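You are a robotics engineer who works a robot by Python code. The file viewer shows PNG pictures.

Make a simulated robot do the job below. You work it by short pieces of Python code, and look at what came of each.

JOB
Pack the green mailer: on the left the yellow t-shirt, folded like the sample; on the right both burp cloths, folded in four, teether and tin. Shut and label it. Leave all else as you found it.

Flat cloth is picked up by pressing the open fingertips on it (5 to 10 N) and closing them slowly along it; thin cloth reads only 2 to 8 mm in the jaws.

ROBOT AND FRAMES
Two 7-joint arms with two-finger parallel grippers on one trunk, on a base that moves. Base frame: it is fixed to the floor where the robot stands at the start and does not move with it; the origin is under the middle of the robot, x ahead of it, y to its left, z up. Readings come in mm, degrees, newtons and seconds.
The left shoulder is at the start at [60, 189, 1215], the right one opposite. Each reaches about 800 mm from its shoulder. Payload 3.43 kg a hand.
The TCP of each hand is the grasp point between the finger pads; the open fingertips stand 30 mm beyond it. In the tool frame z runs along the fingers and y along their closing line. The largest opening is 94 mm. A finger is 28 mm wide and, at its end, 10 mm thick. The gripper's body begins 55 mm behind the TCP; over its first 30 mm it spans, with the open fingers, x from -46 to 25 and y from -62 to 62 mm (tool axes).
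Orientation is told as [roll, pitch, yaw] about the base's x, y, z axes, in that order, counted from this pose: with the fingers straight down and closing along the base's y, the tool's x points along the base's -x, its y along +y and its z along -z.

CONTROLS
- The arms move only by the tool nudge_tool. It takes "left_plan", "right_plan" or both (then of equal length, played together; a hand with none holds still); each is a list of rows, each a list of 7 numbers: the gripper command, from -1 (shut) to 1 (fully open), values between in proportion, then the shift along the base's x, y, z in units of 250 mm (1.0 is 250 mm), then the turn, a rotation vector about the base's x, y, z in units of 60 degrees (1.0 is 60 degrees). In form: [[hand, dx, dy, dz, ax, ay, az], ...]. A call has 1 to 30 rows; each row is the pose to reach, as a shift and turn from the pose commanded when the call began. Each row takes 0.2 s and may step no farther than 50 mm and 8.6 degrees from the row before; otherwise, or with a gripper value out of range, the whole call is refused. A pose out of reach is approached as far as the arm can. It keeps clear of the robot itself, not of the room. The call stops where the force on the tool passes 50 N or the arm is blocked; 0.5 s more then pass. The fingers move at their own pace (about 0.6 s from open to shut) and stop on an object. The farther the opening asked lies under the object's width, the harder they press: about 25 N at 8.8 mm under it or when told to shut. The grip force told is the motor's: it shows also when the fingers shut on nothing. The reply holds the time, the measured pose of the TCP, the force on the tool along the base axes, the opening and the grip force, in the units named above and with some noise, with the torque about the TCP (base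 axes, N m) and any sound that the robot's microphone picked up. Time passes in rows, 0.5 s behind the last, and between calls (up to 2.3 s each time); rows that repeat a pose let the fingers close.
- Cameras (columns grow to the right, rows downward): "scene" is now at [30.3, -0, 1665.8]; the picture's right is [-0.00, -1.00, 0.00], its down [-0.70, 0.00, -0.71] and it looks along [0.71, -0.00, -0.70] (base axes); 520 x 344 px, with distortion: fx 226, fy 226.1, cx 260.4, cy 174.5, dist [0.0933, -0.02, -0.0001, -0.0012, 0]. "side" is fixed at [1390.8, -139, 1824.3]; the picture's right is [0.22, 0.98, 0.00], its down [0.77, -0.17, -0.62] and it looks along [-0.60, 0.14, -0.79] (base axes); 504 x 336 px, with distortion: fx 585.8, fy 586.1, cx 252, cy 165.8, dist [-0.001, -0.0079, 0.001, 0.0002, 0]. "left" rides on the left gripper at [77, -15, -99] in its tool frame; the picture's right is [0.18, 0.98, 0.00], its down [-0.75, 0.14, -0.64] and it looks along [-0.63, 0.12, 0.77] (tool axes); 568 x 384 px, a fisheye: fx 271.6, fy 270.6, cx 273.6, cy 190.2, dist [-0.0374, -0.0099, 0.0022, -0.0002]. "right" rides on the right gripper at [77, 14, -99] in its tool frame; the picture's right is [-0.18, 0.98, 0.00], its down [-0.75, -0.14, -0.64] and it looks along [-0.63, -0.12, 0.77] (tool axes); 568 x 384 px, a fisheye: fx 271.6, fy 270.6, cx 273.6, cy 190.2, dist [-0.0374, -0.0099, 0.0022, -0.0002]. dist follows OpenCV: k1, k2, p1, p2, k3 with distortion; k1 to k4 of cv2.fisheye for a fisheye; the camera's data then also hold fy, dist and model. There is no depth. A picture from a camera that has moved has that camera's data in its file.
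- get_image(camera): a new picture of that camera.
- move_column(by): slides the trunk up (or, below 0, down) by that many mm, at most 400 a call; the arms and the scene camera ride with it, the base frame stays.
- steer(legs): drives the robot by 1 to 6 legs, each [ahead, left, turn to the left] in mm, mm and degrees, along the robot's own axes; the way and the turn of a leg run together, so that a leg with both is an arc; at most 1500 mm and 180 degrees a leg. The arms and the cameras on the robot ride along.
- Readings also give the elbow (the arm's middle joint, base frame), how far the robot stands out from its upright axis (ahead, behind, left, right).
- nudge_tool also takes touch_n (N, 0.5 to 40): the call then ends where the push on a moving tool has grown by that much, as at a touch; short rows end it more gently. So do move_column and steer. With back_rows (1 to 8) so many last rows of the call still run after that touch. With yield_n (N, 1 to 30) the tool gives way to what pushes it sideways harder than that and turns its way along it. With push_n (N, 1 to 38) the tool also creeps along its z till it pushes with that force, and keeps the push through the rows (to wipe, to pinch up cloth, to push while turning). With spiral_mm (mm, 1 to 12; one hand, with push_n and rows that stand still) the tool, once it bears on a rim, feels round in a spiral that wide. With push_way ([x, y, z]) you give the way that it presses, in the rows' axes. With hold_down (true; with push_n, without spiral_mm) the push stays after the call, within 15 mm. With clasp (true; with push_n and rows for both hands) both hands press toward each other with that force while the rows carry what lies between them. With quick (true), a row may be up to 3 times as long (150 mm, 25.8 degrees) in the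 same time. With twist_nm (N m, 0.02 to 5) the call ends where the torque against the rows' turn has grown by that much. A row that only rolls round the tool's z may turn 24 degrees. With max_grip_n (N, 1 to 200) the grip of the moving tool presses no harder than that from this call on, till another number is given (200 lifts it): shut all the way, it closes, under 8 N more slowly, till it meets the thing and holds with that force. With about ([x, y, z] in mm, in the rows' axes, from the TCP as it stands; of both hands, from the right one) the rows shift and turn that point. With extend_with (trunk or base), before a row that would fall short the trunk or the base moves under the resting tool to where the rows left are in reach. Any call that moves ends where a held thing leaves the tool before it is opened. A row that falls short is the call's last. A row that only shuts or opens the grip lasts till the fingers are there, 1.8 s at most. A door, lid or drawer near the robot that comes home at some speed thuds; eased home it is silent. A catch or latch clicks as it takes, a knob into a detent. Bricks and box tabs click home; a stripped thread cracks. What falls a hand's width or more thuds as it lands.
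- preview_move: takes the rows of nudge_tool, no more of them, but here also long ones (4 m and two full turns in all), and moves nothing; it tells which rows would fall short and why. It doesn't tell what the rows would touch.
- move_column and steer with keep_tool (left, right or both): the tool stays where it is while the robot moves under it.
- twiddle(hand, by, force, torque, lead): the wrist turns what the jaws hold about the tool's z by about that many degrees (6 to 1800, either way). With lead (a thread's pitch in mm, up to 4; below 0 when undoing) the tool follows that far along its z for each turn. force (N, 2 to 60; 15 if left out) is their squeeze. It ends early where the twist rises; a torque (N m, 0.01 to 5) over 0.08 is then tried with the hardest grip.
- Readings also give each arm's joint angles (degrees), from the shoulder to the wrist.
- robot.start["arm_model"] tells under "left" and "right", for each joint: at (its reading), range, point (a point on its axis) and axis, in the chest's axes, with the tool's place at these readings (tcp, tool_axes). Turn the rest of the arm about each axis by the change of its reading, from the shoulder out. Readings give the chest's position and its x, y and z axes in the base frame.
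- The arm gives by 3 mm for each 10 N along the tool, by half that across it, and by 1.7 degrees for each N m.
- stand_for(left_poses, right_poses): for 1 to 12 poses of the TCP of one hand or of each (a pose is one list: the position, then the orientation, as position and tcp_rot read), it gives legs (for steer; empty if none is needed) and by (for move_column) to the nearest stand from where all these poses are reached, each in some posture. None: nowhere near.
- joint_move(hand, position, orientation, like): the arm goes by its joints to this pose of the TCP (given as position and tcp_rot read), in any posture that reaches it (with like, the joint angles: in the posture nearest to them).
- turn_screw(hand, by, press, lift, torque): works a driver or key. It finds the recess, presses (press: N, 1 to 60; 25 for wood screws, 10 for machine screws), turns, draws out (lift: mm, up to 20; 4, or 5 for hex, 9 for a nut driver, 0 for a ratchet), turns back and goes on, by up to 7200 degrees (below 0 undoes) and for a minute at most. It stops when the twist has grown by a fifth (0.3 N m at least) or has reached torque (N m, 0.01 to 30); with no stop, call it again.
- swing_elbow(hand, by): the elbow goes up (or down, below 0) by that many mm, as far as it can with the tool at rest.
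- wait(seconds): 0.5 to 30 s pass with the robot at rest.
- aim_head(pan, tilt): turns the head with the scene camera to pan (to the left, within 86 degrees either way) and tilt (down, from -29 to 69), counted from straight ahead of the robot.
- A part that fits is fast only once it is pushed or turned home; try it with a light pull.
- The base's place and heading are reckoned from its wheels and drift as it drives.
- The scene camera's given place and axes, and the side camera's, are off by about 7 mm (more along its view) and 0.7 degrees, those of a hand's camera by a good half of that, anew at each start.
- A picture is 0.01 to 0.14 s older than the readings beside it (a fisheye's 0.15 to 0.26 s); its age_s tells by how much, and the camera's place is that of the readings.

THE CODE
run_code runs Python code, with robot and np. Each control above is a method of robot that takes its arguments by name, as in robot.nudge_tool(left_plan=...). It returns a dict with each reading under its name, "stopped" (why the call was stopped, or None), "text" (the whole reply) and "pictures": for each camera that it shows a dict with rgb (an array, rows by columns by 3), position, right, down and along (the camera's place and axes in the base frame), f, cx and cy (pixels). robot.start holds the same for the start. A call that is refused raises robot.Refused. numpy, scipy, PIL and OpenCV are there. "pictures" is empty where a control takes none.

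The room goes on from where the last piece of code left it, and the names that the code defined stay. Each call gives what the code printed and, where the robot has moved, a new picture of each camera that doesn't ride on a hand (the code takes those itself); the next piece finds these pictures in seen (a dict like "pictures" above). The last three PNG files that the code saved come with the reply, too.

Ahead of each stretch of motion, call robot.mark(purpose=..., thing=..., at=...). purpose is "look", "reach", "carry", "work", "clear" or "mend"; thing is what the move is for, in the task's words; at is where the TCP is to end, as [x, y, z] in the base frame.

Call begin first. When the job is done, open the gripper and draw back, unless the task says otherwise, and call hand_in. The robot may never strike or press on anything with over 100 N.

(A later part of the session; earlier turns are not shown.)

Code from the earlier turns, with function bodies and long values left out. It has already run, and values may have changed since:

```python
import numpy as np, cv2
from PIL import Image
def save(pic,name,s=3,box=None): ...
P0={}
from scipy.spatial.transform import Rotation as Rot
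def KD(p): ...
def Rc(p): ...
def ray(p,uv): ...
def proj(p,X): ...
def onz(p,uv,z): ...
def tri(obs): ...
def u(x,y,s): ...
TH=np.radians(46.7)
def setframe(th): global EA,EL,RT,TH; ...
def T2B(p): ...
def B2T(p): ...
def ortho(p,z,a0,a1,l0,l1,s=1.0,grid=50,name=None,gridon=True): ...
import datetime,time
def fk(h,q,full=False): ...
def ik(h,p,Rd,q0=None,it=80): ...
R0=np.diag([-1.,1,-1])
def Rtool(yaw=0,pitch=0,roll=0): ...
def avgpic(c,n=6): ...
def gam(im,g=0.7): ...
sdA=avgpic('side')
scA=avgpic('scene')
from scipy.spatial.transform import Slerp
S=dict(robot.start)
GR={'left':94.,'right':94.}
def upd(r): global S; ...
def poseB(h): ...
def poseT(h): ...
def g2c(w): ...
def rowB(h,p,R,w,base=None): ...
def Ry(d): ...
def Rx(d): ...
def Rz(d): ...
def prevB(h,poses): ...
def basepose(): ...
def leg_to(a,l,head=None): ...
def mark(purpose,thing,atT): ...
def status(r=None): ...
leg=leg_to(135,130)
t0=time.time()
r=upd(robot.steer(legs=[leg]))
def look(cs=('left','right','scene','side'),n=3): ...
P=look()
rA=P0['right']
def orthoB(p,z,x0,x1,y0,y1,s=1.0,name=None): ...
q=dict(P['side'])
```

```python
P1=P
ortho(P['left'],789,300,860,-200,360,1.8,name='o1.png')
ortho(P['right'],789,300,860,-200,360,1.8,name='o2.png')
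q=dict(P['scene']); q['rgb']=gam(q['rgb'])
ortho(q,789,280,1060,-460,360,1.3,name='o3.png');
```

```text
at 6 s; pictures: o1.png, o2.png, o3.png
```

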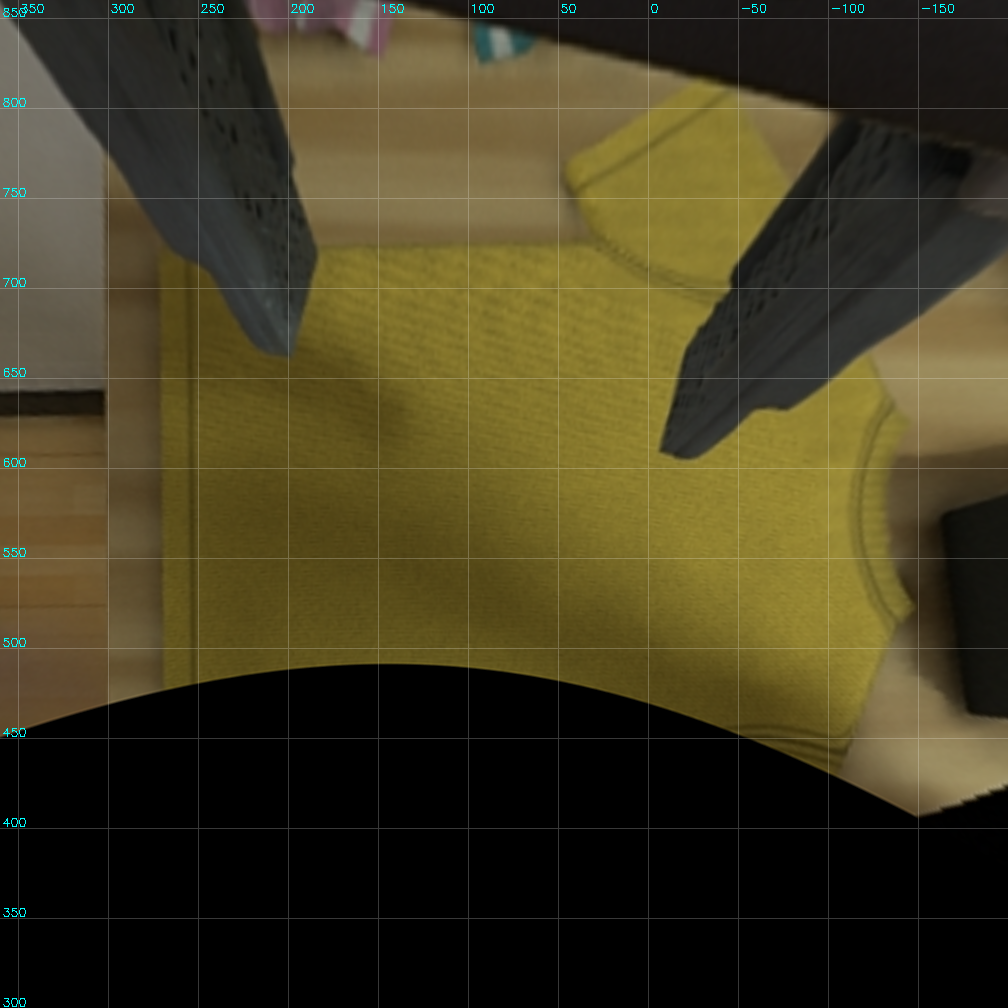

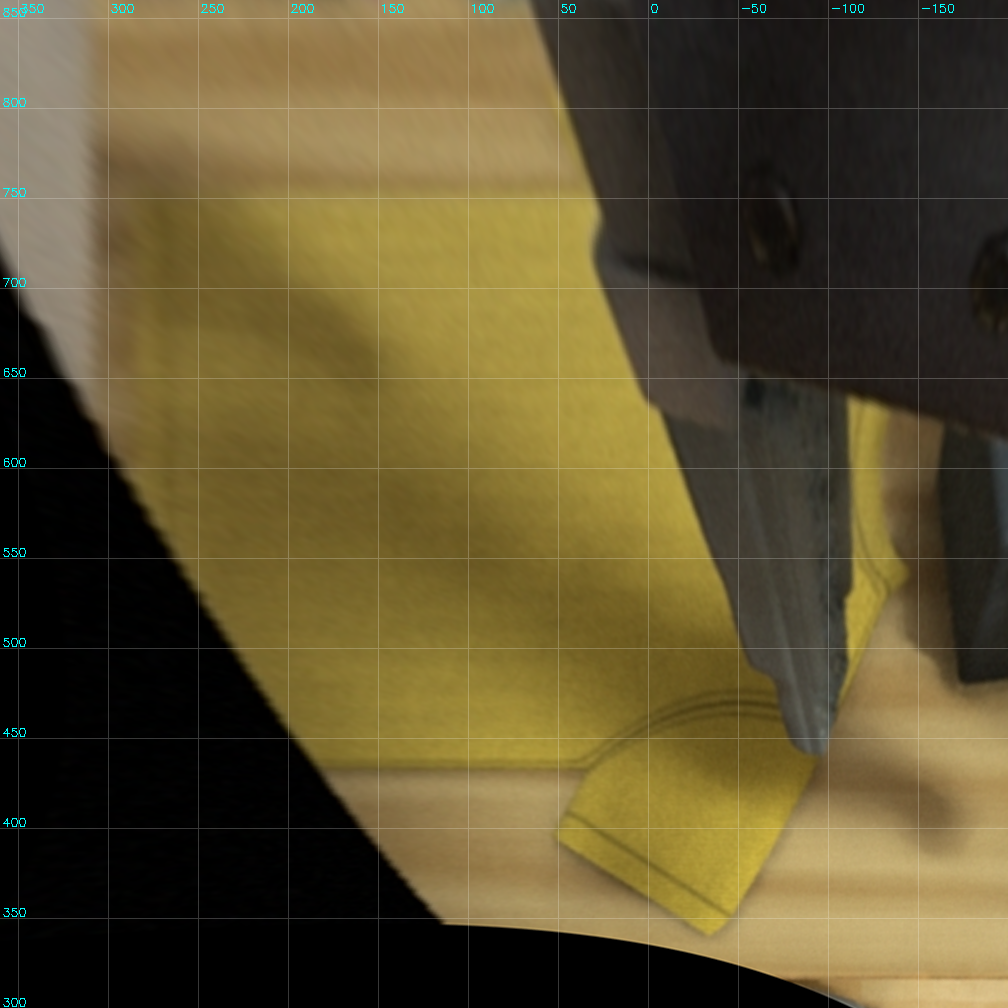

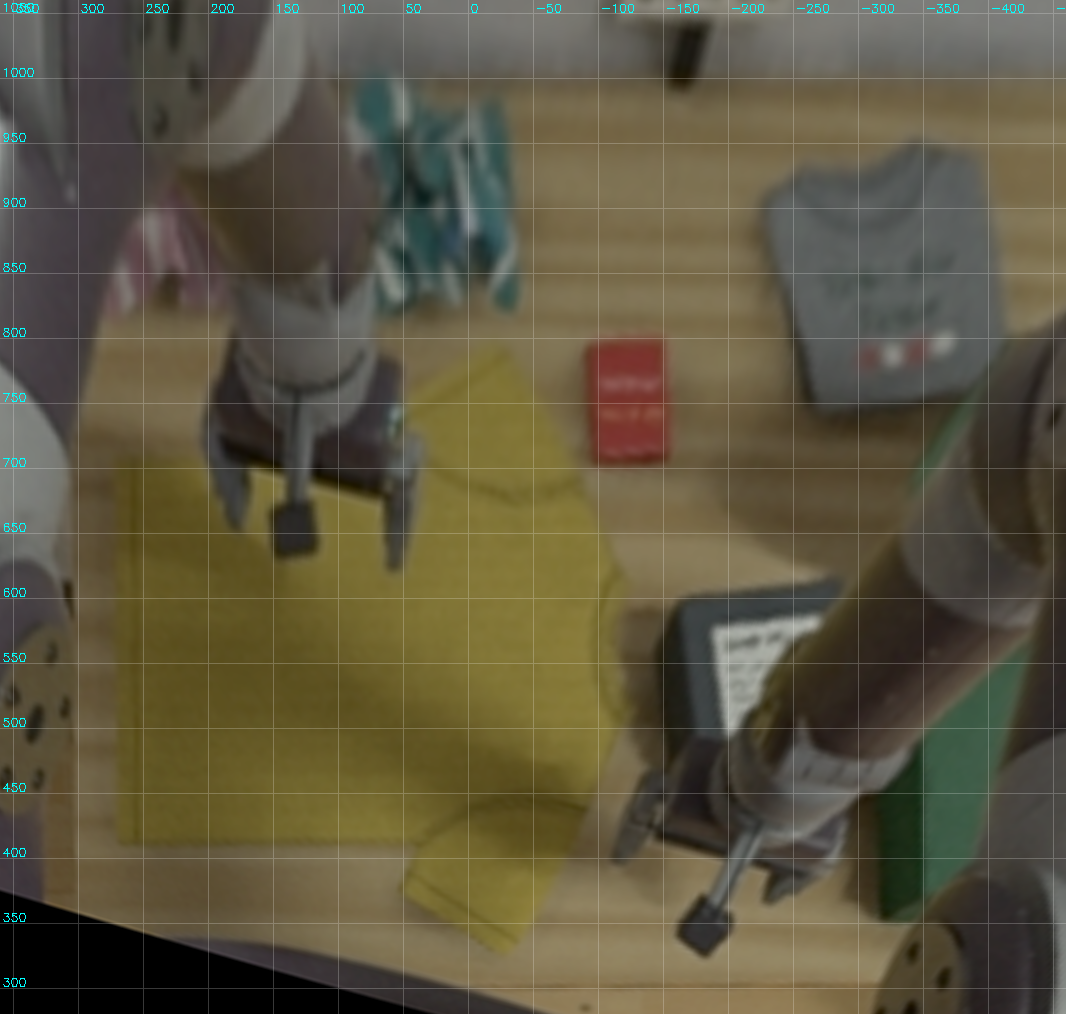

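```python
from scipy.optimize import least_squares
def opix(p,z,a1,l1,s,xy):
    return proj(p,T2B([a1-(xy[1]+.5)/s,l1-(xy[0]+.5)/s,z]))[0]
OBS=[] # (cam, pic, epoch, name, uv, sigma)
def add(cam,p,ep,d,f,sig=0.8):
    for n,xy in d.items(): OBS.append((cam,p,ep,n,np.array(f(xy),float),sig))
add('left',P1['left'],1,dict(fhem=(161,250),fs2=(566,170),farm=(592,244),cf=(909,421),cn=(914,606),dNL=(968,715),dFL=(941,515)),lambda xy:opix(P1['left'],789,860,360,1.8,xy),1.2)
add('right',P1['right'],1,dict(ns1=(712,936),ns2=(554,836),narm=(590,768),cn=(908,575),dNL=(960,683),fhem=(138,195)),lambda xy:opix(P1['right'],789,860,360,1.8,xy),1.2)
add('scene',P1['scene'],1,dict(fhem=(117,460),nhem=(117,844),ns1=(512,954),ns2=(402,890),narm=(422,844),fs1=(498,343),cf=(624,572),cn=(627,708),tFL=(588,344),tFR=(662,341),tNR=(668,455),tNL=(592,457)),lambda xy:opix(P1['scene'],789,1060,360,1.3,xy))
add('side',P0['side'],0,dict(ns1=(889,152),ns2=(982,112),narm=(1012,138),fhem=(1428,97),farm=(1347,256),fs2=(1397,259),fs1=(1423,347),cf=(1166,340),tNL=(1277,351),tFL=(1390,388),tFR=(1366,440),tNR=(1253,402),bFL=(741,305),bFR=(437,675),bFRb=(450,735),tabR=(394,724),lbR=(879,295),lbL=(914,236),earR=(702,735),bBRb=(765,898)),lambda xy:u(*xy,3))
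add('scene',scA,0,dict(bFL=(476,1068),bFR=(916,648),bFLb=(482,1135),bFRb=(916,703),tabR=(985,748),earR=(692,162)),lambda xy:np.array(u(*xy,8))+[190,110])
add('scene',P0['scene'],0,dict(ns1=(580,962)),lambda xy:u(*xy,3))
add('left',P0['left'],0,dict(lbR=(643,378),lbL=(817,242),fs1=(1200,525),fs2=(1278,435),farm=(1262,408),tNL=(1116,505),tFL=(1138,572),bFLb=(430,236),dNL=(872,211),cn=(978,272),cf=(1043,418),bFR=(132,628),tabR=(126,532)),lambda xy:u(*xy,2.5),1.3)
add('right',P0['right'],0,dict(lbR=(1272,577),lbL=(1356,484),dNL=(1320,403),dNR=(1215,528)),lambda xy:u(*xy,2.5),1.3)
add('right',P1['right'],1,dict(lbR=(490,602),lbL=(657,528),bFLb=(320,393),bFL=(247,502),bFR=(49,645),tabR=(47,549)),lambda xy:u(*xy,2.5),1.3)
ONTAB=dict(fhem=3,nhem=3,fs1=3,fs2=3,ns1=3,ns2=3,farm=3,narm=3,cf=3,cn=3,dNL=0,dFL=0,dNR=0,bFLb=0,bFRb=0,bBRb=0,tabR=0)
CAMS=['left','right','scene','side']
def corr(p,c,dr=None):
    R=Rc(p); q=dict(p)
    pos=np.array(p['position'])+c[:3]@R
    R=Rot.from_rotvec(np.radians(c[3:])).as_matrix().T@R
    if dr is not None:
        M=Rz(dr[2]); pos=M@pos+[dr[0],dr[1],0]; R=R@M.T
    q['position']=pos; q['right'],q['down'],q['along']=R; return q
def BA(OBS,ONTAB,neps,extra=None,verbose=True):
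    names=sorted(set(o[3] for o in OBS)); X0=[]
    for n in names:
        ob=[(o[1],o[4]) for o in OBS if o[3]==n]
        X0.append(onz(ob[0][0],ob[0][1],800)[0] if (n in ONTAB or len(ob)<2) else tri(ob)[0])
    pics=[]
    for o in OBS:
        if o[0] in('left','right') and not any(o[1] is q for q in pics): pics.append(o[1])
    def unpack(x):
        c=x[:24].reshape(4,6); dr=np.r_[np.zeros(3),x[24:24+3*neps]].reshape(-1,3); i=24+3*neps
        zt=x[i]; pe=x[i+1:i+1+3*len(pics)].reshape(-1,3); X=x[i+1+3*len(pics):].reshape(-1,3); return c,dr,zt,pe,X
    def f(x,ret=False):
        c,dr,zt,pe,X=unpack(x); res=[]; cache={}
        for cam,p,ep,n,uv,sg in OBS:
            if id(p) not in cache:
                q=corr(p,c[CAMS.index(cam)],None if cam=='side' else dr[ep])
                for k,pp in enumerate(pics):
                    if pp is p: q['position']=q['position']+pe[k]
                cache[id(p)]=q
            res.append((proj(cache[id(p)],X[names.index(n)])[0]-uv)/sg)
        if ret: return np.array(res)
        res=list(np.ravel(res))
        res+=list((c/np.array([[3,3,3,.35,.35,.35]]*2+[[5,5,8,.6,.6,.6]]*2)).ravel())
        res+=list((np.diff(dr,axis=0)/[4,4,.4]).ravel())+list(pe.ravel()/1.5)
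        for n,dz in ONTAB.items():
            if n in names: res.append((X[names.index(n)][2]-zt-dz)/1.0)
        if extra: res+=extra(c,dr,zt,dict(zip(names,X)))
        return np.array(res)
    x0=np.r_[np.zeros(24+3*neps),800,np.zeros(3*len(pics)),np.ravel(X0)]
    s=least_squares(f,x0,loss='soft_l1',f_scale=1.5,x_scale='jac',max_nfev=40)
    c,dr,zt,pe,X=unpack(s.x)
    if verbose:
        print('cams',c.round(2)); print('drift',dr.round(2),'ztab',zt.round(1),'pe',pe.round(1))
        for o,rr in zip(OBS,f(s.x,True)):
            if np.linalg.norm(rr)>2: print('out',o[0],o[2],o[3],rr.round(1))
        for n,x in zip(names,X): print(n,B2T(x).round(1))
    return c,dr,zt,dict(zip(names,X))
CAL,DR,ZT,PTS=BA(OBS,ONTAB,1)
```

```text
cams [[-0.81  2.44  0.47 -0.3   0.01  0.39]
 [ 1.22 -4.78 -0.7   0.05  0.23 -0.31]
 [ 0.82 -4.25 -4.74  0.75  0.33  0.13]
 [-0.33  1.37  4.95  0.08 -0.75  0.14]]
drift [[ 0.    0.    0.  ]
 [-2.89 -1.31  0.01]] ztab 799.1 pe [[-0.1  0.7 -0.2]
 [-0.5  0.2 -0. ]
 [ 0.2 -0.8  0.5]
 [-0.4 -0.  -0.4]]
out side 0 cf [-3.5 -0. ]
out scene 0 bFRb [-0.6  2.6]
bBRb [ 597.3 -695.8  799.1]
bFL [ 356.5 -324.1  874.7]
bFLb [ 357.9 -325.7  799.2]
bFR [ 359.7 -699.7  872.7]
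bFRb [ 356.4 -703.1  799.5]
cf [ 621.9 -131.3  801.9]
cn [ 519.4 -135.4  801.6]
dFL [ 570.9 -152.   799.1]
dNL [ 464.5 -164.8  799.3]
dNR [ 479.7 -280.4  799.1]
earR [ 596.4 -749.9 1077. ]
farm [717.6  34.5 801.8]
fhem [713.5 264.3 802.3]
fs1 [803.8 -32.9 801.9]
fs2 [755.3  49.5 802.5]
lbL [ 433.3 -189.6  872.7]
lbR [ 440.8 -264.3  874.5]
narm [417.2  28.2 802. ]
nhem [417.  262.6 802.1]
ns1 [330.7 -37.1 801.9]
ns2 [381.1  45.6 802.4]
tFL [796.1 -99.  812.9]
tFR [ 797.6 -156.3  810.9]
tNL [ 708.7 -104.8  811.7]
tNR [ 711.2 -160.9  808.5]
tabR [ 317.  -714.6  799. ]
at 6 s; pictures: none, as the robot has not moved
```

```python
SIDEDR=np.array([2.9,1.3,0.])   # shift of the fixed camera into the present odometry frame
def cal(p,cam):
    q=corr(p,CAL[CAMS.index(cam)])
    if cam=='side': q['position']=q['position']+SIDEDR
    return q
def look(cs=('left','right','scene','side'),n=3):
    return {c:cal(avgpic(c,n),c) for c in cs}
def G(p,g=0.7):
    q=dict(p); q['rgb']=gam(p['rgb'],g); return q
P=look(n=6)
a=ortho(G(P['side']),815,700,1000,-460,-190,3,grid=20)
b=ortho(G(P['scene']),815,700,1000,-460,-190,3,grid=20)
Image.fromarray(np.hstack([a,b])).save('a.png')
a=ortho(G(P['left']),802,300,860,-200,360,1.4)
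b=ortho(G(P['right']),802,300,860,-200,360,1.4)
Image.fromarray(np.hstack([a,b])).save('b.png')
im=cv2.resize(P['left']['rgb'],None,fx=2.5,fy=2.5,interpolation=cv2.INTER_CUBIC)
pp,R=poseB('left')
for x in [-14,14]:
  for y in [-57,-47,47,57]:
    for z in [30,0]:
        uv=proj(P['left'],pp+R@[x,y,z])[0]; cv2.circle(im,tuple(int(v) for v in (uv+.5)*2.5),3,(255,0,0) if z else (0,255,0),-1)
Image.fromarray(im).save('c.png')
```

```text
at 6 s; pictures: a.png, b.png, c.png
```

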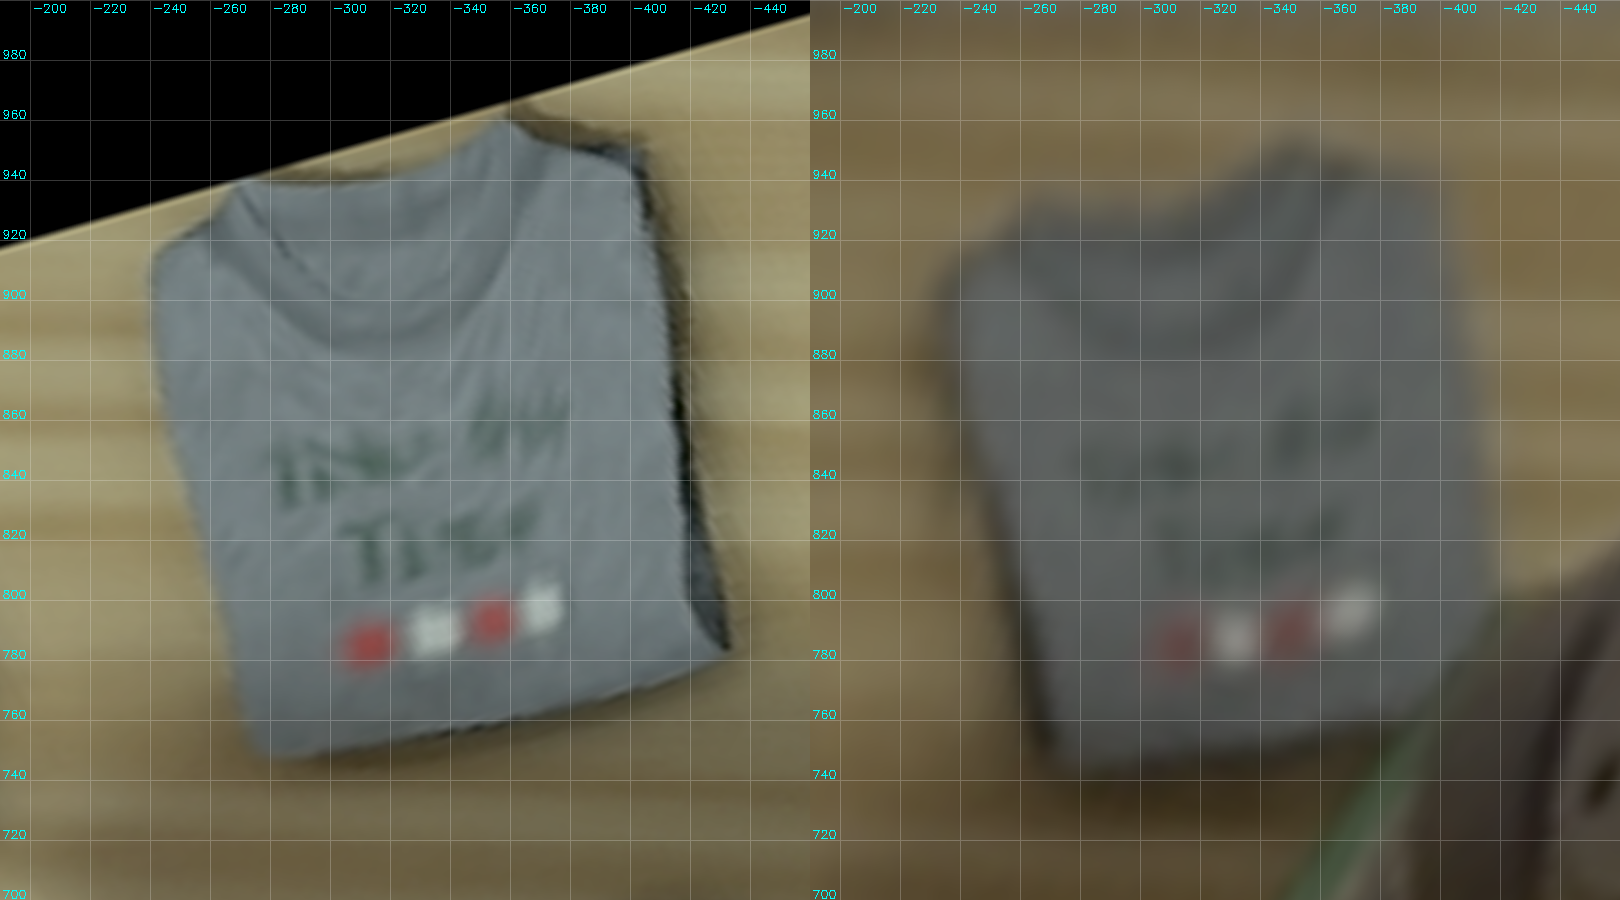

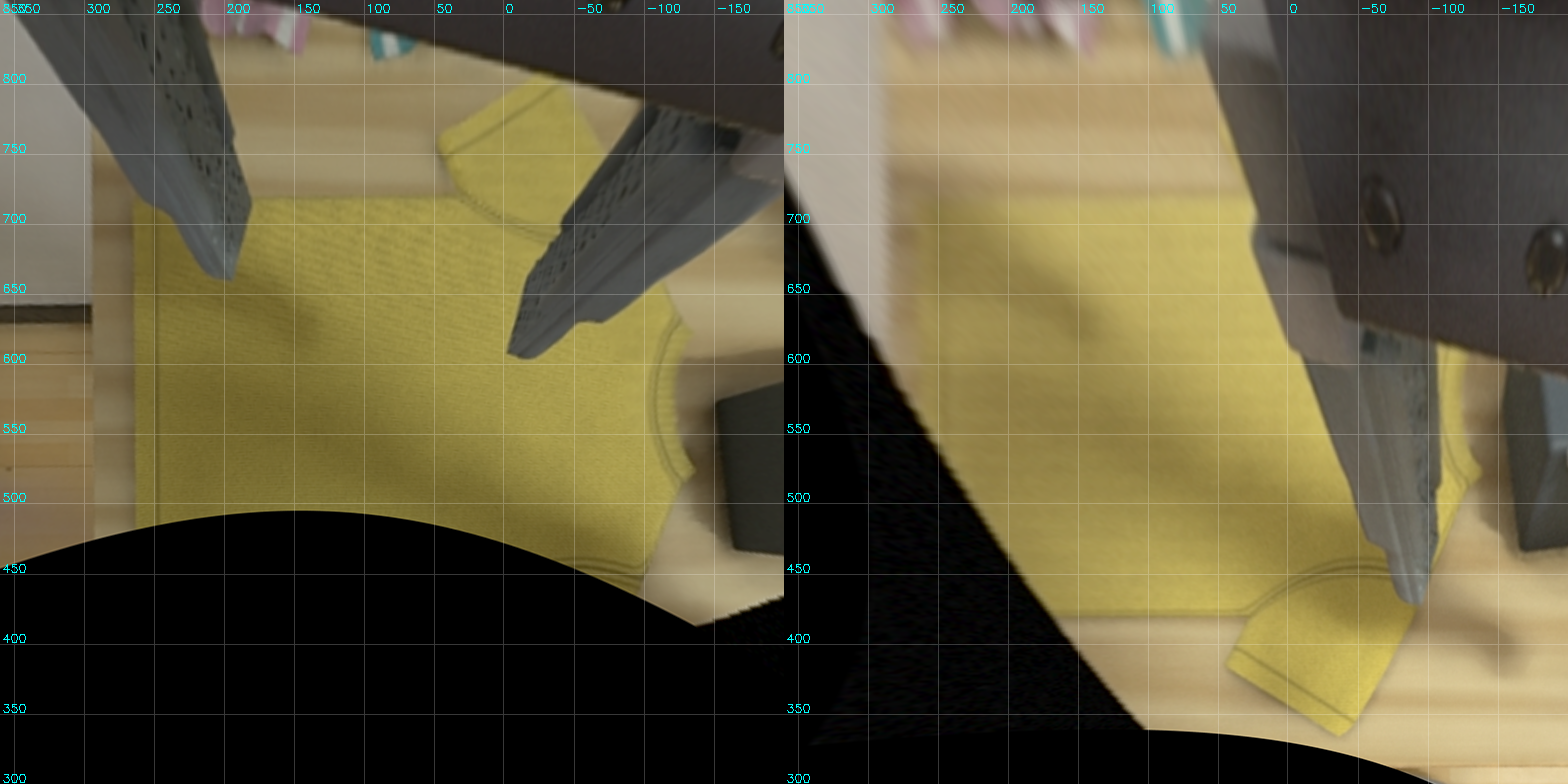

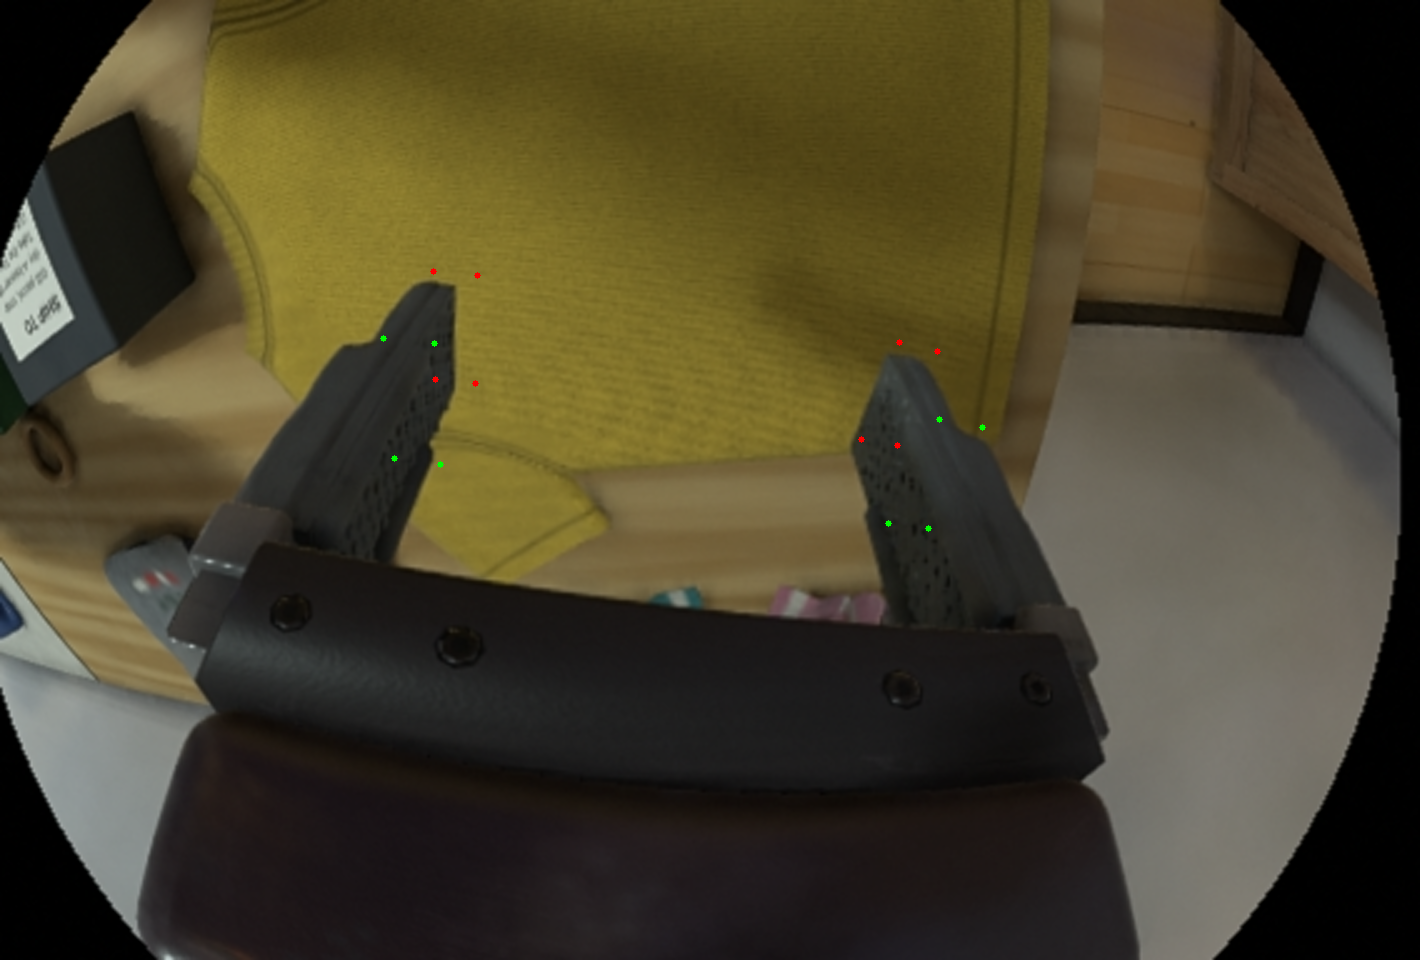

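```python
TIPS={'left':{(14,-47):(455,285),(-14,-47):(455,388),(14,47):(888,355),(-14,47):(851,444)},
      'right':{(14,-47):(452,376),(-14,-47):(490,466),(14,47):(882,304),(-14,47):(884,400)}}
TP={h:poseB(h) for h in ['left','right']}
def extra(c,dr,zt,X):
    res=[]
    for i,h in enumerate(['left','right']):
        q=corr(P1[h],c[i]); pp,R=TP[h]
        for (x,y),xy in TIPS[h].items():
            res+=list((proj(q,pp+R@[x*13.5/14,y,30])[0]-u(*xy,2.5))/1.0)
    return res
CAL,DR,ZT,PTS=BA(OBS,ONTAB,1,extra)
print(np.round(extra(CAL,DR,ZT,PTS),1))
```

```text
cams [[ 2.66 -0.2   3.36 -0.49  0.08  0.25]
 [ 2.45 -3.27  3.04  0.19  0.38 -0.42]
 [ 0.58 -4.25 -2.93  0.73  0.17  0.1 ]
 [ 1.01  2.24  6.12  0.   -0.67 -0.  ]]
drift [[ 0.    0.    0.  ]
 [-2.72 -1.08 -0.03]] ztab 795.9 pe [[ 0.9  0.7  0.4]
 [-1.8  0.1 -0.6]
 [ 1.3 -1.5  1. ]
 [-1.6  0.4 -0.8]]
out side 0 cf [-3.5 -0. ]
out scene 0 bFRb [-0.6  2.7]
bBRb [ 600.8 -694.7  795.9]
bFL [ 359.7 -323.5  871.7]
bFLb [ 361.  -325.   795.9]
bFR [ 363.5 -699.3  869.9]
bFRb [ 359.9 -702.6  796.2]
cf [ 624.6 -129.5  798.6]
cn [ 522.1 -133.9  798.4]
dFL [ 573.5 -150.   795.9]
dNL [ 467.3 -163.6  796.1]
dNR [ 483.1 -279.8  795.9]
earR [ 599.4 -749.3 1074.9]
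farm [720.3  36.9 798.6]
fhem [715.9 267.2 799. ]
fs1 [806.8 -30.4 798.7]
fs2 [758.   52.1 799.3]
lbL [ 435.9 -188.5  870. ]
lbR [ 443.7 -263.2  871.5]
narm [419.7  29.8 798.7]
nhem [419.1 264.9 798.9]
ns1 [333.1 -35.9 798.6]
ns2 [383.5  47.1 799.2]
tFL [799.1 -96.8 810. ]
tFR [ 800.6 -154.2  808.1]
tNL [ 711.6 -102.7  808.7]
tNR [ 714.2 -159.   805.6]
tabR [ 320.9 -714.3  795.9]
[ 0.5 -0.5  0.4  0.5 -0.  -1.5 -0.3  0.6 -0.  -1.1  0.5 -0.1 -0.3  0.2
 -0.2  3.9]
at 6 s; pictures: none, as the robot has not moved
```

```python
from scipy.interpolate import PchipInterpolator
SIDEDR=np.array([2.7,1.1,0.])
def RTl(yaw=0,pitch=0,roll=0):
    # yaw about z first, then lean: pitch about the table's l axis (+: tips toward robot), roll about its a axis (+: tips to the left)
    return Rx(roll)@Ry(pitch)@Rz(yaw)@R0
def tcp_of(tip,R,d=30): return np.array(tip,float)-R[:,2]*d
def tipT(h):
    p,R=poseT(h); return p+R[:,2]*30
def interp(h,keys,ts,ease=True):
    p0,Rr=poseT(h); Ps=[p0]; Rs=[Rr]; Ws=[GR[h]]
    for k in keys:
        Ps.append(np.array(k[0],float) if k[0] is not None else Ps[-1]); Rs.append(k[1] if len(k)>1 and k[1] is not None else Rs[-1]); Ws.append(k[2] if len(k)>2 and k[2] is not None else Ws[-1])
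    T=np.r_[0,np.cumsum(ts)]; n=int(T[-1]); tt=np.arange(1,n+1)
    rv=[np.zeros(3)]
    for R in Rs[1:]:
        v=Rot.from_matrix(R@Rr.T).as_rotvec(); a=np.linalg.norm(v)
        if a>1e-6:
            v2=v*(1-2*np.pi/a)
            if np.linalg.norm(v2-rv[-1])<np.linalg.norm(v-rv[-1]): v=v2
        rv.append(v)
    Y=np.c_[Ps,rv]
    if ease: f=PchipInterpolator(np.r_[-1,T,n+1],np.r_[Y[:1],Y,Y[-1:]])
    else: f=lambda t:np.array([np.interp(t,T,Y[:,j]) for j in range(6)]).T
    y=f(tt); w=np.interp(tt,T,Ws)
    return [(y[i,:3],Rot.from_rotvec(y[i,3:]).as_matrix()@Rr,w[i]) for i in range(n)]
def rows_of(h,seq,base=None): return [rowB(h,T2B(p),RT@R,w,base) for p,R,w in seq]
def steps(h,seq):
    p0,Rr=poseT(h); Ps=np.array([p0]+[s[0] for s in seq]); Rs=[Rr]+[s[1] for s in seq]
    return np.linalg.norm(np.diff(Ps,axis=0),axis=1),np.array([np.degrees(Rot.from_matrix(b@a.T).magnitude()) for a,b in zip(Rs,Rs[1:])])
def build(left=None,right=None,ts=None,v=44,w=7.8,ease=True):
    K={h:k for h,k in [('left',left),('right',right)] if k is not None}
    nk=len(next(iter(K.values())))
    ts=[1]*nk if ts is None else list(ts)
    for it in range(400):
        Q={h:interp(h,k,ts,ease) for h,k in K.items()}
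        T=np.r_[0,np.cumsum(ts)]; bad=set()
        for h,s in Q.items():
            d,a=steps(h,s)
            for i in np.where((d>v)|(a>w))[0]: bad.add(int(np.searchsorted(T,i+0.5)-1))
        if not bad: break
        for b in bad: ts[b]+=1
    return Q
def preview(Q):
    n=len(next(iter(Q.values()))); idx=np.unique(np.linspace(0,n-1,min(n,30)).round().astype(int))
    r=robot.preview_move(**{h+'_plan':rows_of(h,[s[i] for i in idx]) for h,s in Q.items()}); return r['text']
def run(Q,quiet=False,check=True,**kw):
    if check:
        t=preview(Q)
        if 'fall short' in t: print('NOT RUN:',t); return None
    n=len(next(iter(Q.values()))); base={h:None for h in Q}
    nch=int(np.ceil(n/30)); edges=np.linspace(0,n,nch+1).round().astype(int)
    for i,j in zip(edges,edges[1:]):
        r=upd(robot.nudge_tool(**{h+'_plan':rows_of(h,s[i:j],base[h]) for h,s in Q.items()},**kw))
        for h,s in Q.items(): GR[h]=s[j-1][2]; base[h]=(T2B(s[j-1][0]),RT@s[j-1][1])
        if r['stopped']: break
    if not quiet: print('rows',n); status(r)
    return r
def go(left=None,right=None,ts=None,v=44,w=7.8,ease=True,**kw): return run(build(left,right,ts,v,w,ease),**kw)
def tipmarks(im,p,h,z,a1,l1,s):
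    pp,R=poseT(h); w=S[h+'_grip_width']/2
    for sg in(-1,1):
        c=[pp+R@[x,sg*y,30] for x,y in[(-14,w),(14,w),(14,w+10),(-14,w+10)]]
        c=[q+R[:,2]*(z-q[2])/R[2,2] for q in c]
        cv2.polylines(im,[np.int32([[(l1-q[1])*s,(a1-q[0])*s] for q in c])],True,(255,0,0),1)
    return im
def local(h,p,z=799,r=70,s=5,c=None,g=0.8):
    c=tipT(h) if c is None else c; a1=round(c[0]+r); l1=round(c[1]+r)
    im=ortho(G(p,g),z,a1-2*r,a1,l1-2*r,l1,s,grid=20); return tipmarks(im,p,h,z,a1,l1,s)
def hs(*ims,name='a.png'):
    H=max(i.shape[0] for i in ims); Image.fromarray(np.hstack([np.pad(i,((0,H-i.shape[0]),(0,0),(0,0))) for i in ims])).save(name)
def big(p,s=1.5,g=0.8): return cv2.resize(gam(p['rgb'],g),None,fx=s,fy=s,interpolation=cv2.INTER_CUBIC)
mark('reach','yellow t-shirt',(442,240,845))
Q=build(left=[((442.5,240,900),RTl(-80),45),((442.5,240,845),RTl(-90),34)],right=[((373,-50,905),RTl(70),55),((373,-28,845),RTl(90),42)])
t0=time.time(); r=run(Q); print(time.time()-t0)
P=look(('left','right'))
hs(big(P['left']),big(P['right']),name='a.png'); hs(local('left',P['left']),local('right',P['right']),name='b.png')
```

```text
rows 19
  | left joints allow a turn about the tool's z of: [240.0, -360.0]
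  | right joints allow a turn about the tool's z of: [360.0, -260.0]
  | stops so far: 1
left T [441.3 240.4 845.7] rpy [  0.1   0.2 -90. ] z-axis [ 0.  0. -1.] F [-0.1 -0.1  0. ] w 34.1 gf 0.0 q [ 14  10  84  84  -8   2 -80]
right T [372.4 -27.1 845.7] rpy [ 0.1 -0.2 89.9] z-axis [-0.  0. -1.] F [ 0.3 -0.3  0.2] w 42.0 gf 0.0 q [-35  30  58  93 -38   0 -32]
base [107.4  78.7] -14.8 chest z 1211.0 t 10.5
7.465597152709961
at 10 s; pictures: scene, side, a.png, b.png
```

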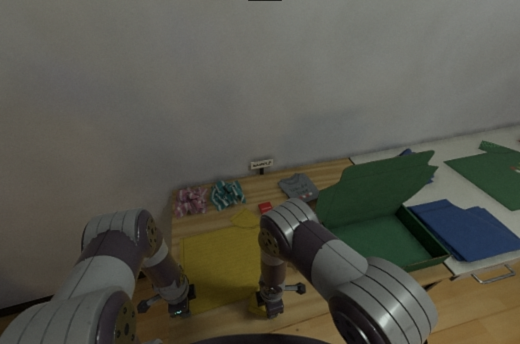

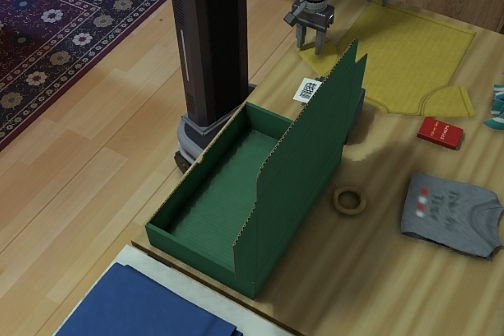

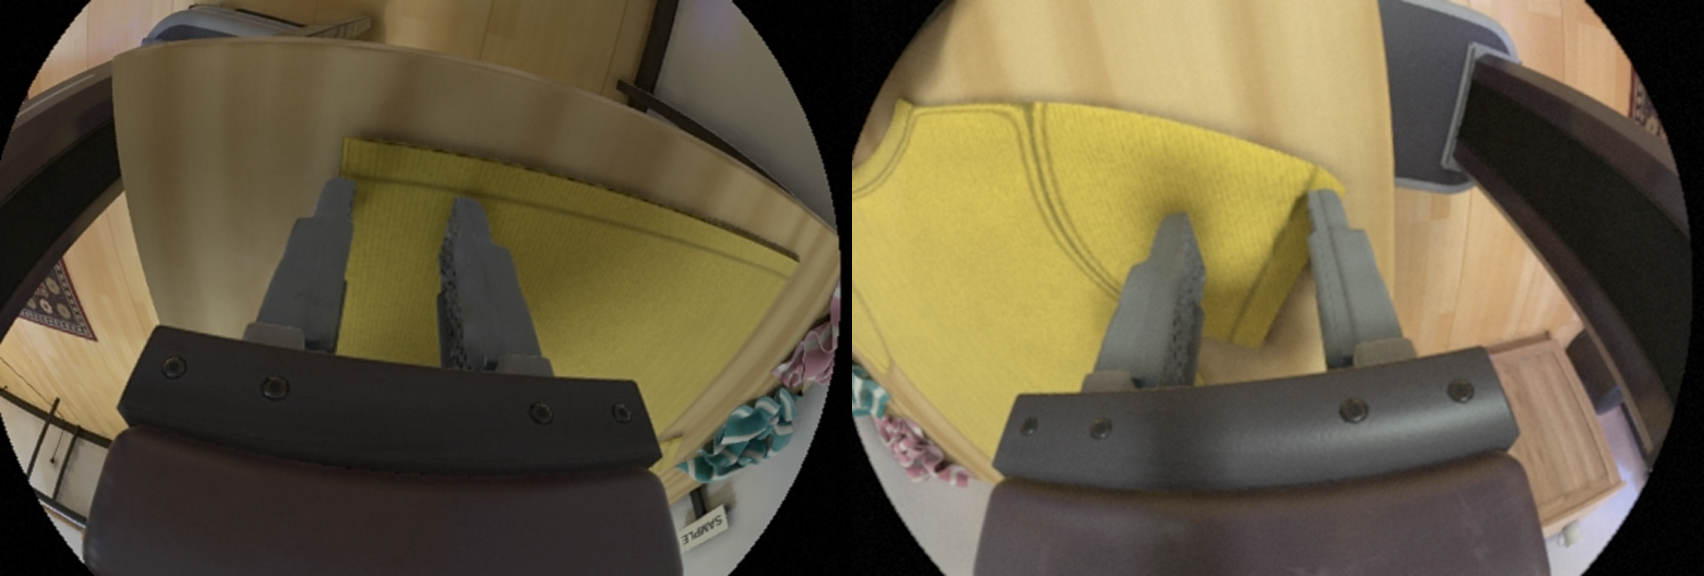

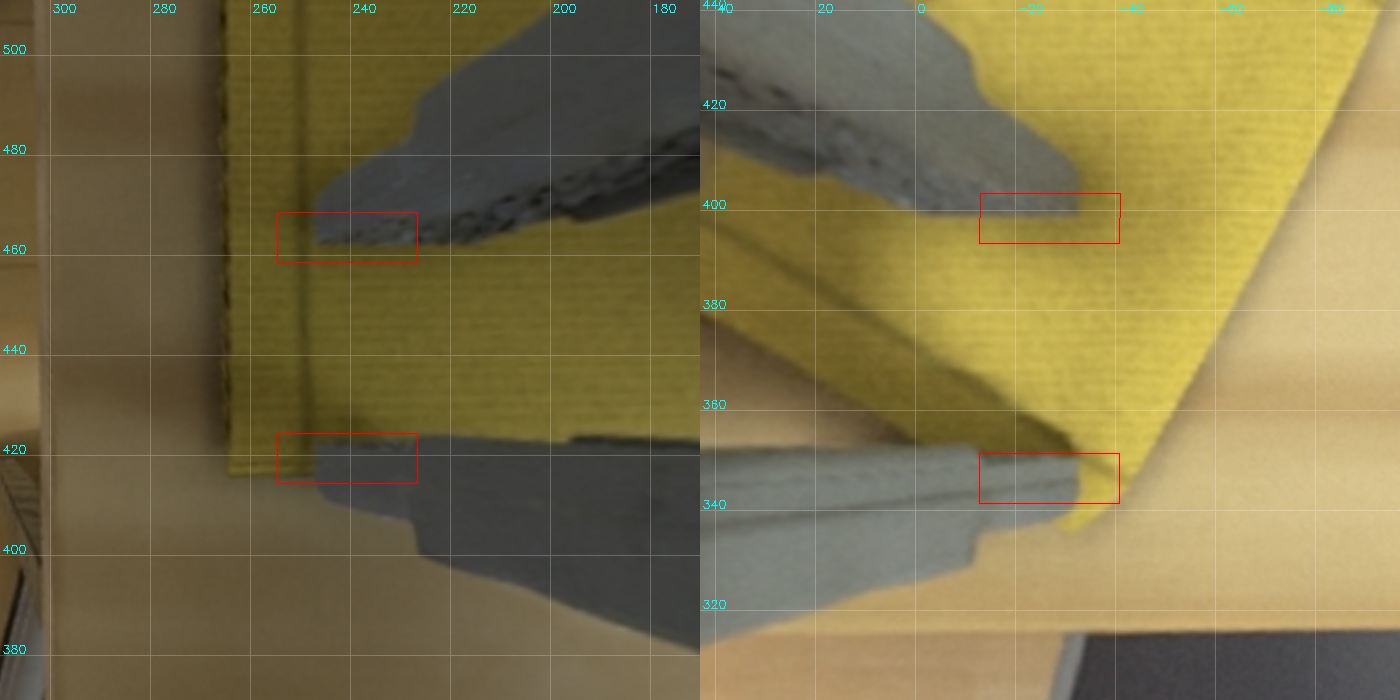

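```python
def pinch(spec,push=7,down=0,nwait=7,step=4.5,quiet=False,**kw):
    # spec: hand -> (shift before touch (T), direction (T) of the finger that stays, or None)
    n=max(int(np.ceil((GR[h]-4)/step)) for h in spec); Q={}
    for h,(sh,d) in spec.items():
        p,R=poseT(h); w0=GR[h]; sh=np.array(sh,float); d=np.zeros(3) if d is None else np.array(d,float)
        s=[(p+sh*min(1,(i+1)/2),R,w0) for i in range(nwait)]
        for i in range(1,n+1):
            w=w0+(4-w0)*i/n; wl=w0+(4-w0)*max(0,i-0.3)/n
            s.append((p+sh+d*(w0-wl)/2,R,w if i<n else 0))
        s+=[(p+sh+d*(w0-4)/2,R,0)]*2
        Q[h]=s
    return run(Q,check=False,quiet=quiet,push_n=push,**kw)
mark('reach','yellow t-shirt',(455,240,828))
r=pinch({'left':((-1,1,-8),(1,0,0)),'right':((0,-1,-8),(1,0,0))})
P=look(('left','right'))
hs(big(P['left']),big(P['right']),name='a.png'); hs(local('left',P['left']),local('right',P['right']),name='b.png')
```

```text
rows 18
  | left joints allow a turn about the tool's z of: [240.0, -360.0]
  | right joints allow a turn about the tool's z of: [360.0, -260.0]
  | stops so far: 1
left T [455.2 241.7 830.5] rpy [ -0.1   0.3 -90.1] z-axis [-0.    0.01 -1.  ] F [-2.1  0.1  6.7] w 4.2 gf 24.6 q [ 14  17  82  79  -8   2 -81]
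right T [390.8 -28.6 831.6] rpy [ 0.1 -0.3 89.9] z-axis [-0.    0.01 -1.  ] F [-2.1  0.2  6.4] w 4.0 gf 20.7 q [-33  37  51  92 -39   0 -33]
base [107.4  78.7] -14.8 chest z 1211.0 t 14.3
at 14 s; pictures: scene, side, a.png, b.png
```

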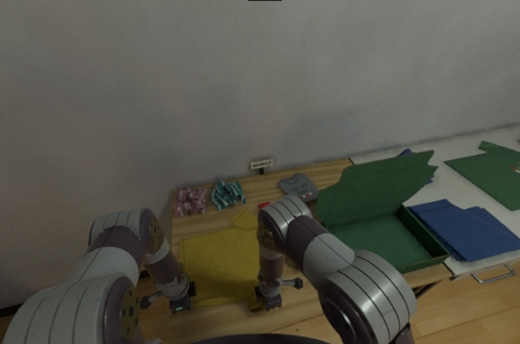

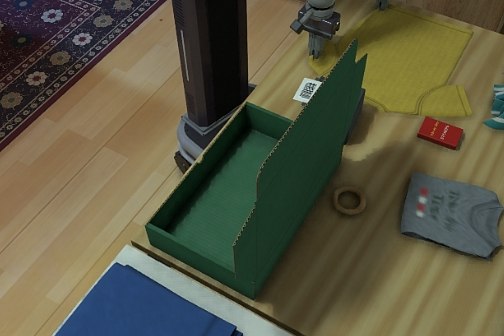

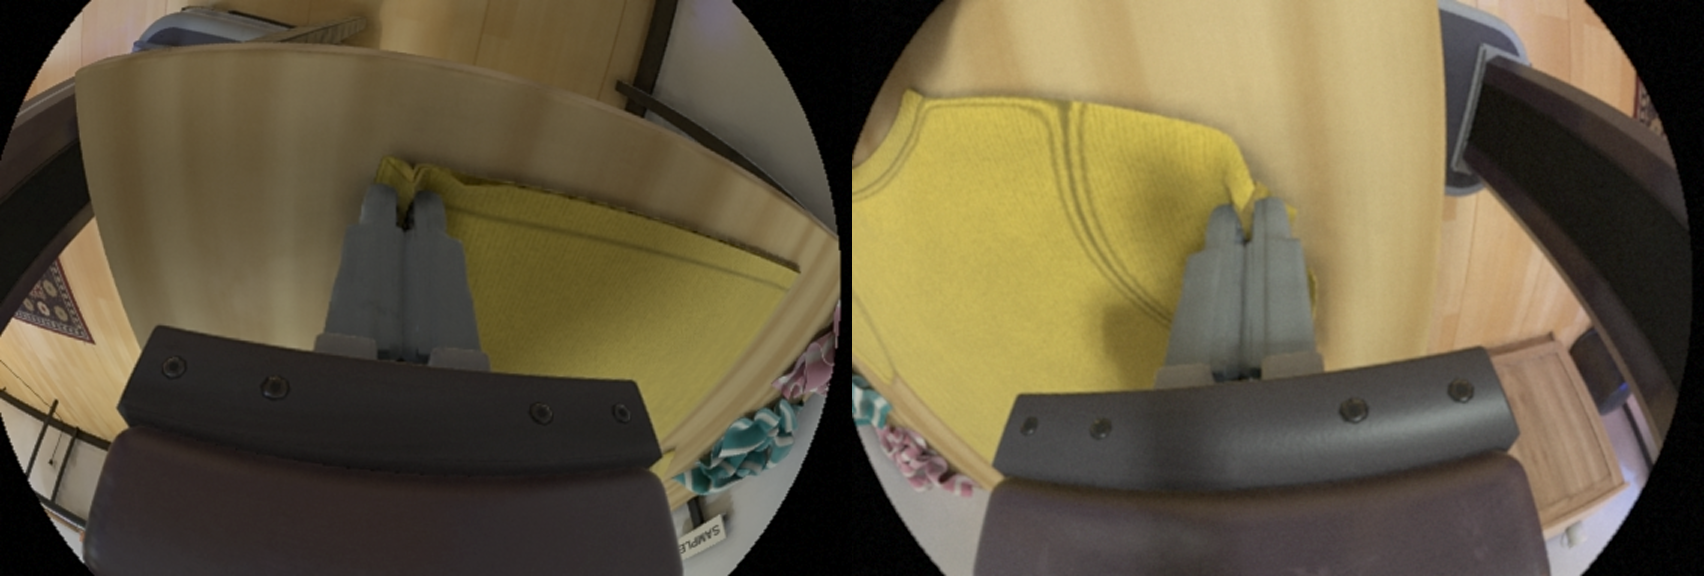

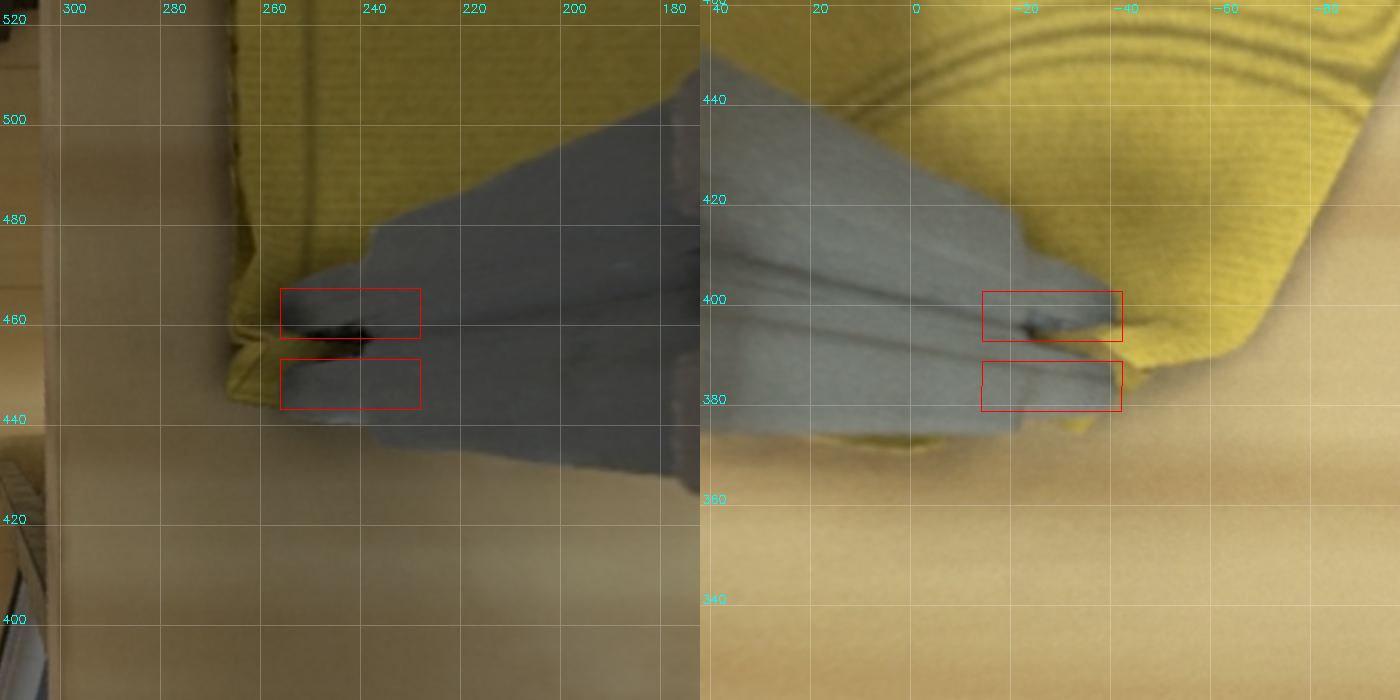

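```python
def arc(h,end,H,R1,n=14,w=0,lift0=3,skew=0.0):
    t0=tipT(h); _,Rr=poseT(h); end=np.array(end,float); s=[]
    sl=Slerp([0,1],Rot.from_matrix([Rr,R1]))
    for i in range(1,n+1):
        x=i/n; x=0.5*x+0.5*(3*x*x-2*x**3); ph=np.pi*x; f=(1-np.cos(ph))/2
        tip=t0+(end-t0)*f+[0,0,H*np.sin(ph)+lift0*min(1,x*8)]
        R=sl(x).as_matrix(); s.append((tcp_of(tip,R),R,w))
    return s
Q={'left':arc('left',(525,241.5,808),30,RTl(-90,28),14),'right':arc('right',(589,-29,810),82,RTl(90,8),14)}
print(preview(Q)); print([np.round(np.max(steps(h,Q[h]),1),1) for h in Q])
mark('work','yellow t-shirt',Q['left'][-1][0])
r=run(Q)
P=look()
hs(big(P['left']),big(P['right']),name='a.png'); 
hs(ortho(G(P['scene']),802,300,860,-200,360,1.4),ortho(G(P['side']),802,300,860,-200,360,1.4),name='b.png')
```

```text
every row is in reach
[array([11.1,  2.5]), array([28. ,  0.7])]
rows 14
  | left joints allow a turn about the tool's z of: [80.0, -260.0]
  | right joints allow a turn about the tool's z of: [250.0, -90.0]
  | stops so far: 1
left T [540.3 241.9 835.3] rpy [-27.7  -0.2 -89.9] z-axis [-0.46 -0.   -0.89] F [0.3 0.3 1.5] w 4.0 gf 23.6 q [ 14  56  40  61   0  50 -90]
right T [594.4 -28.9 841.4] rpy [ 7.7  0.2 89.9] z-axis [-0.13 -0.   -0.99] F [0.4 0.2 1.7] w 4.0 gf 20.0 q [-25  82  -4  64   2  45 -81]
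base [107.4  78.7] -14.8 chest z 1221.3 t 19.6
at 20 s; pictures: scene, side, a.png, b.png
```

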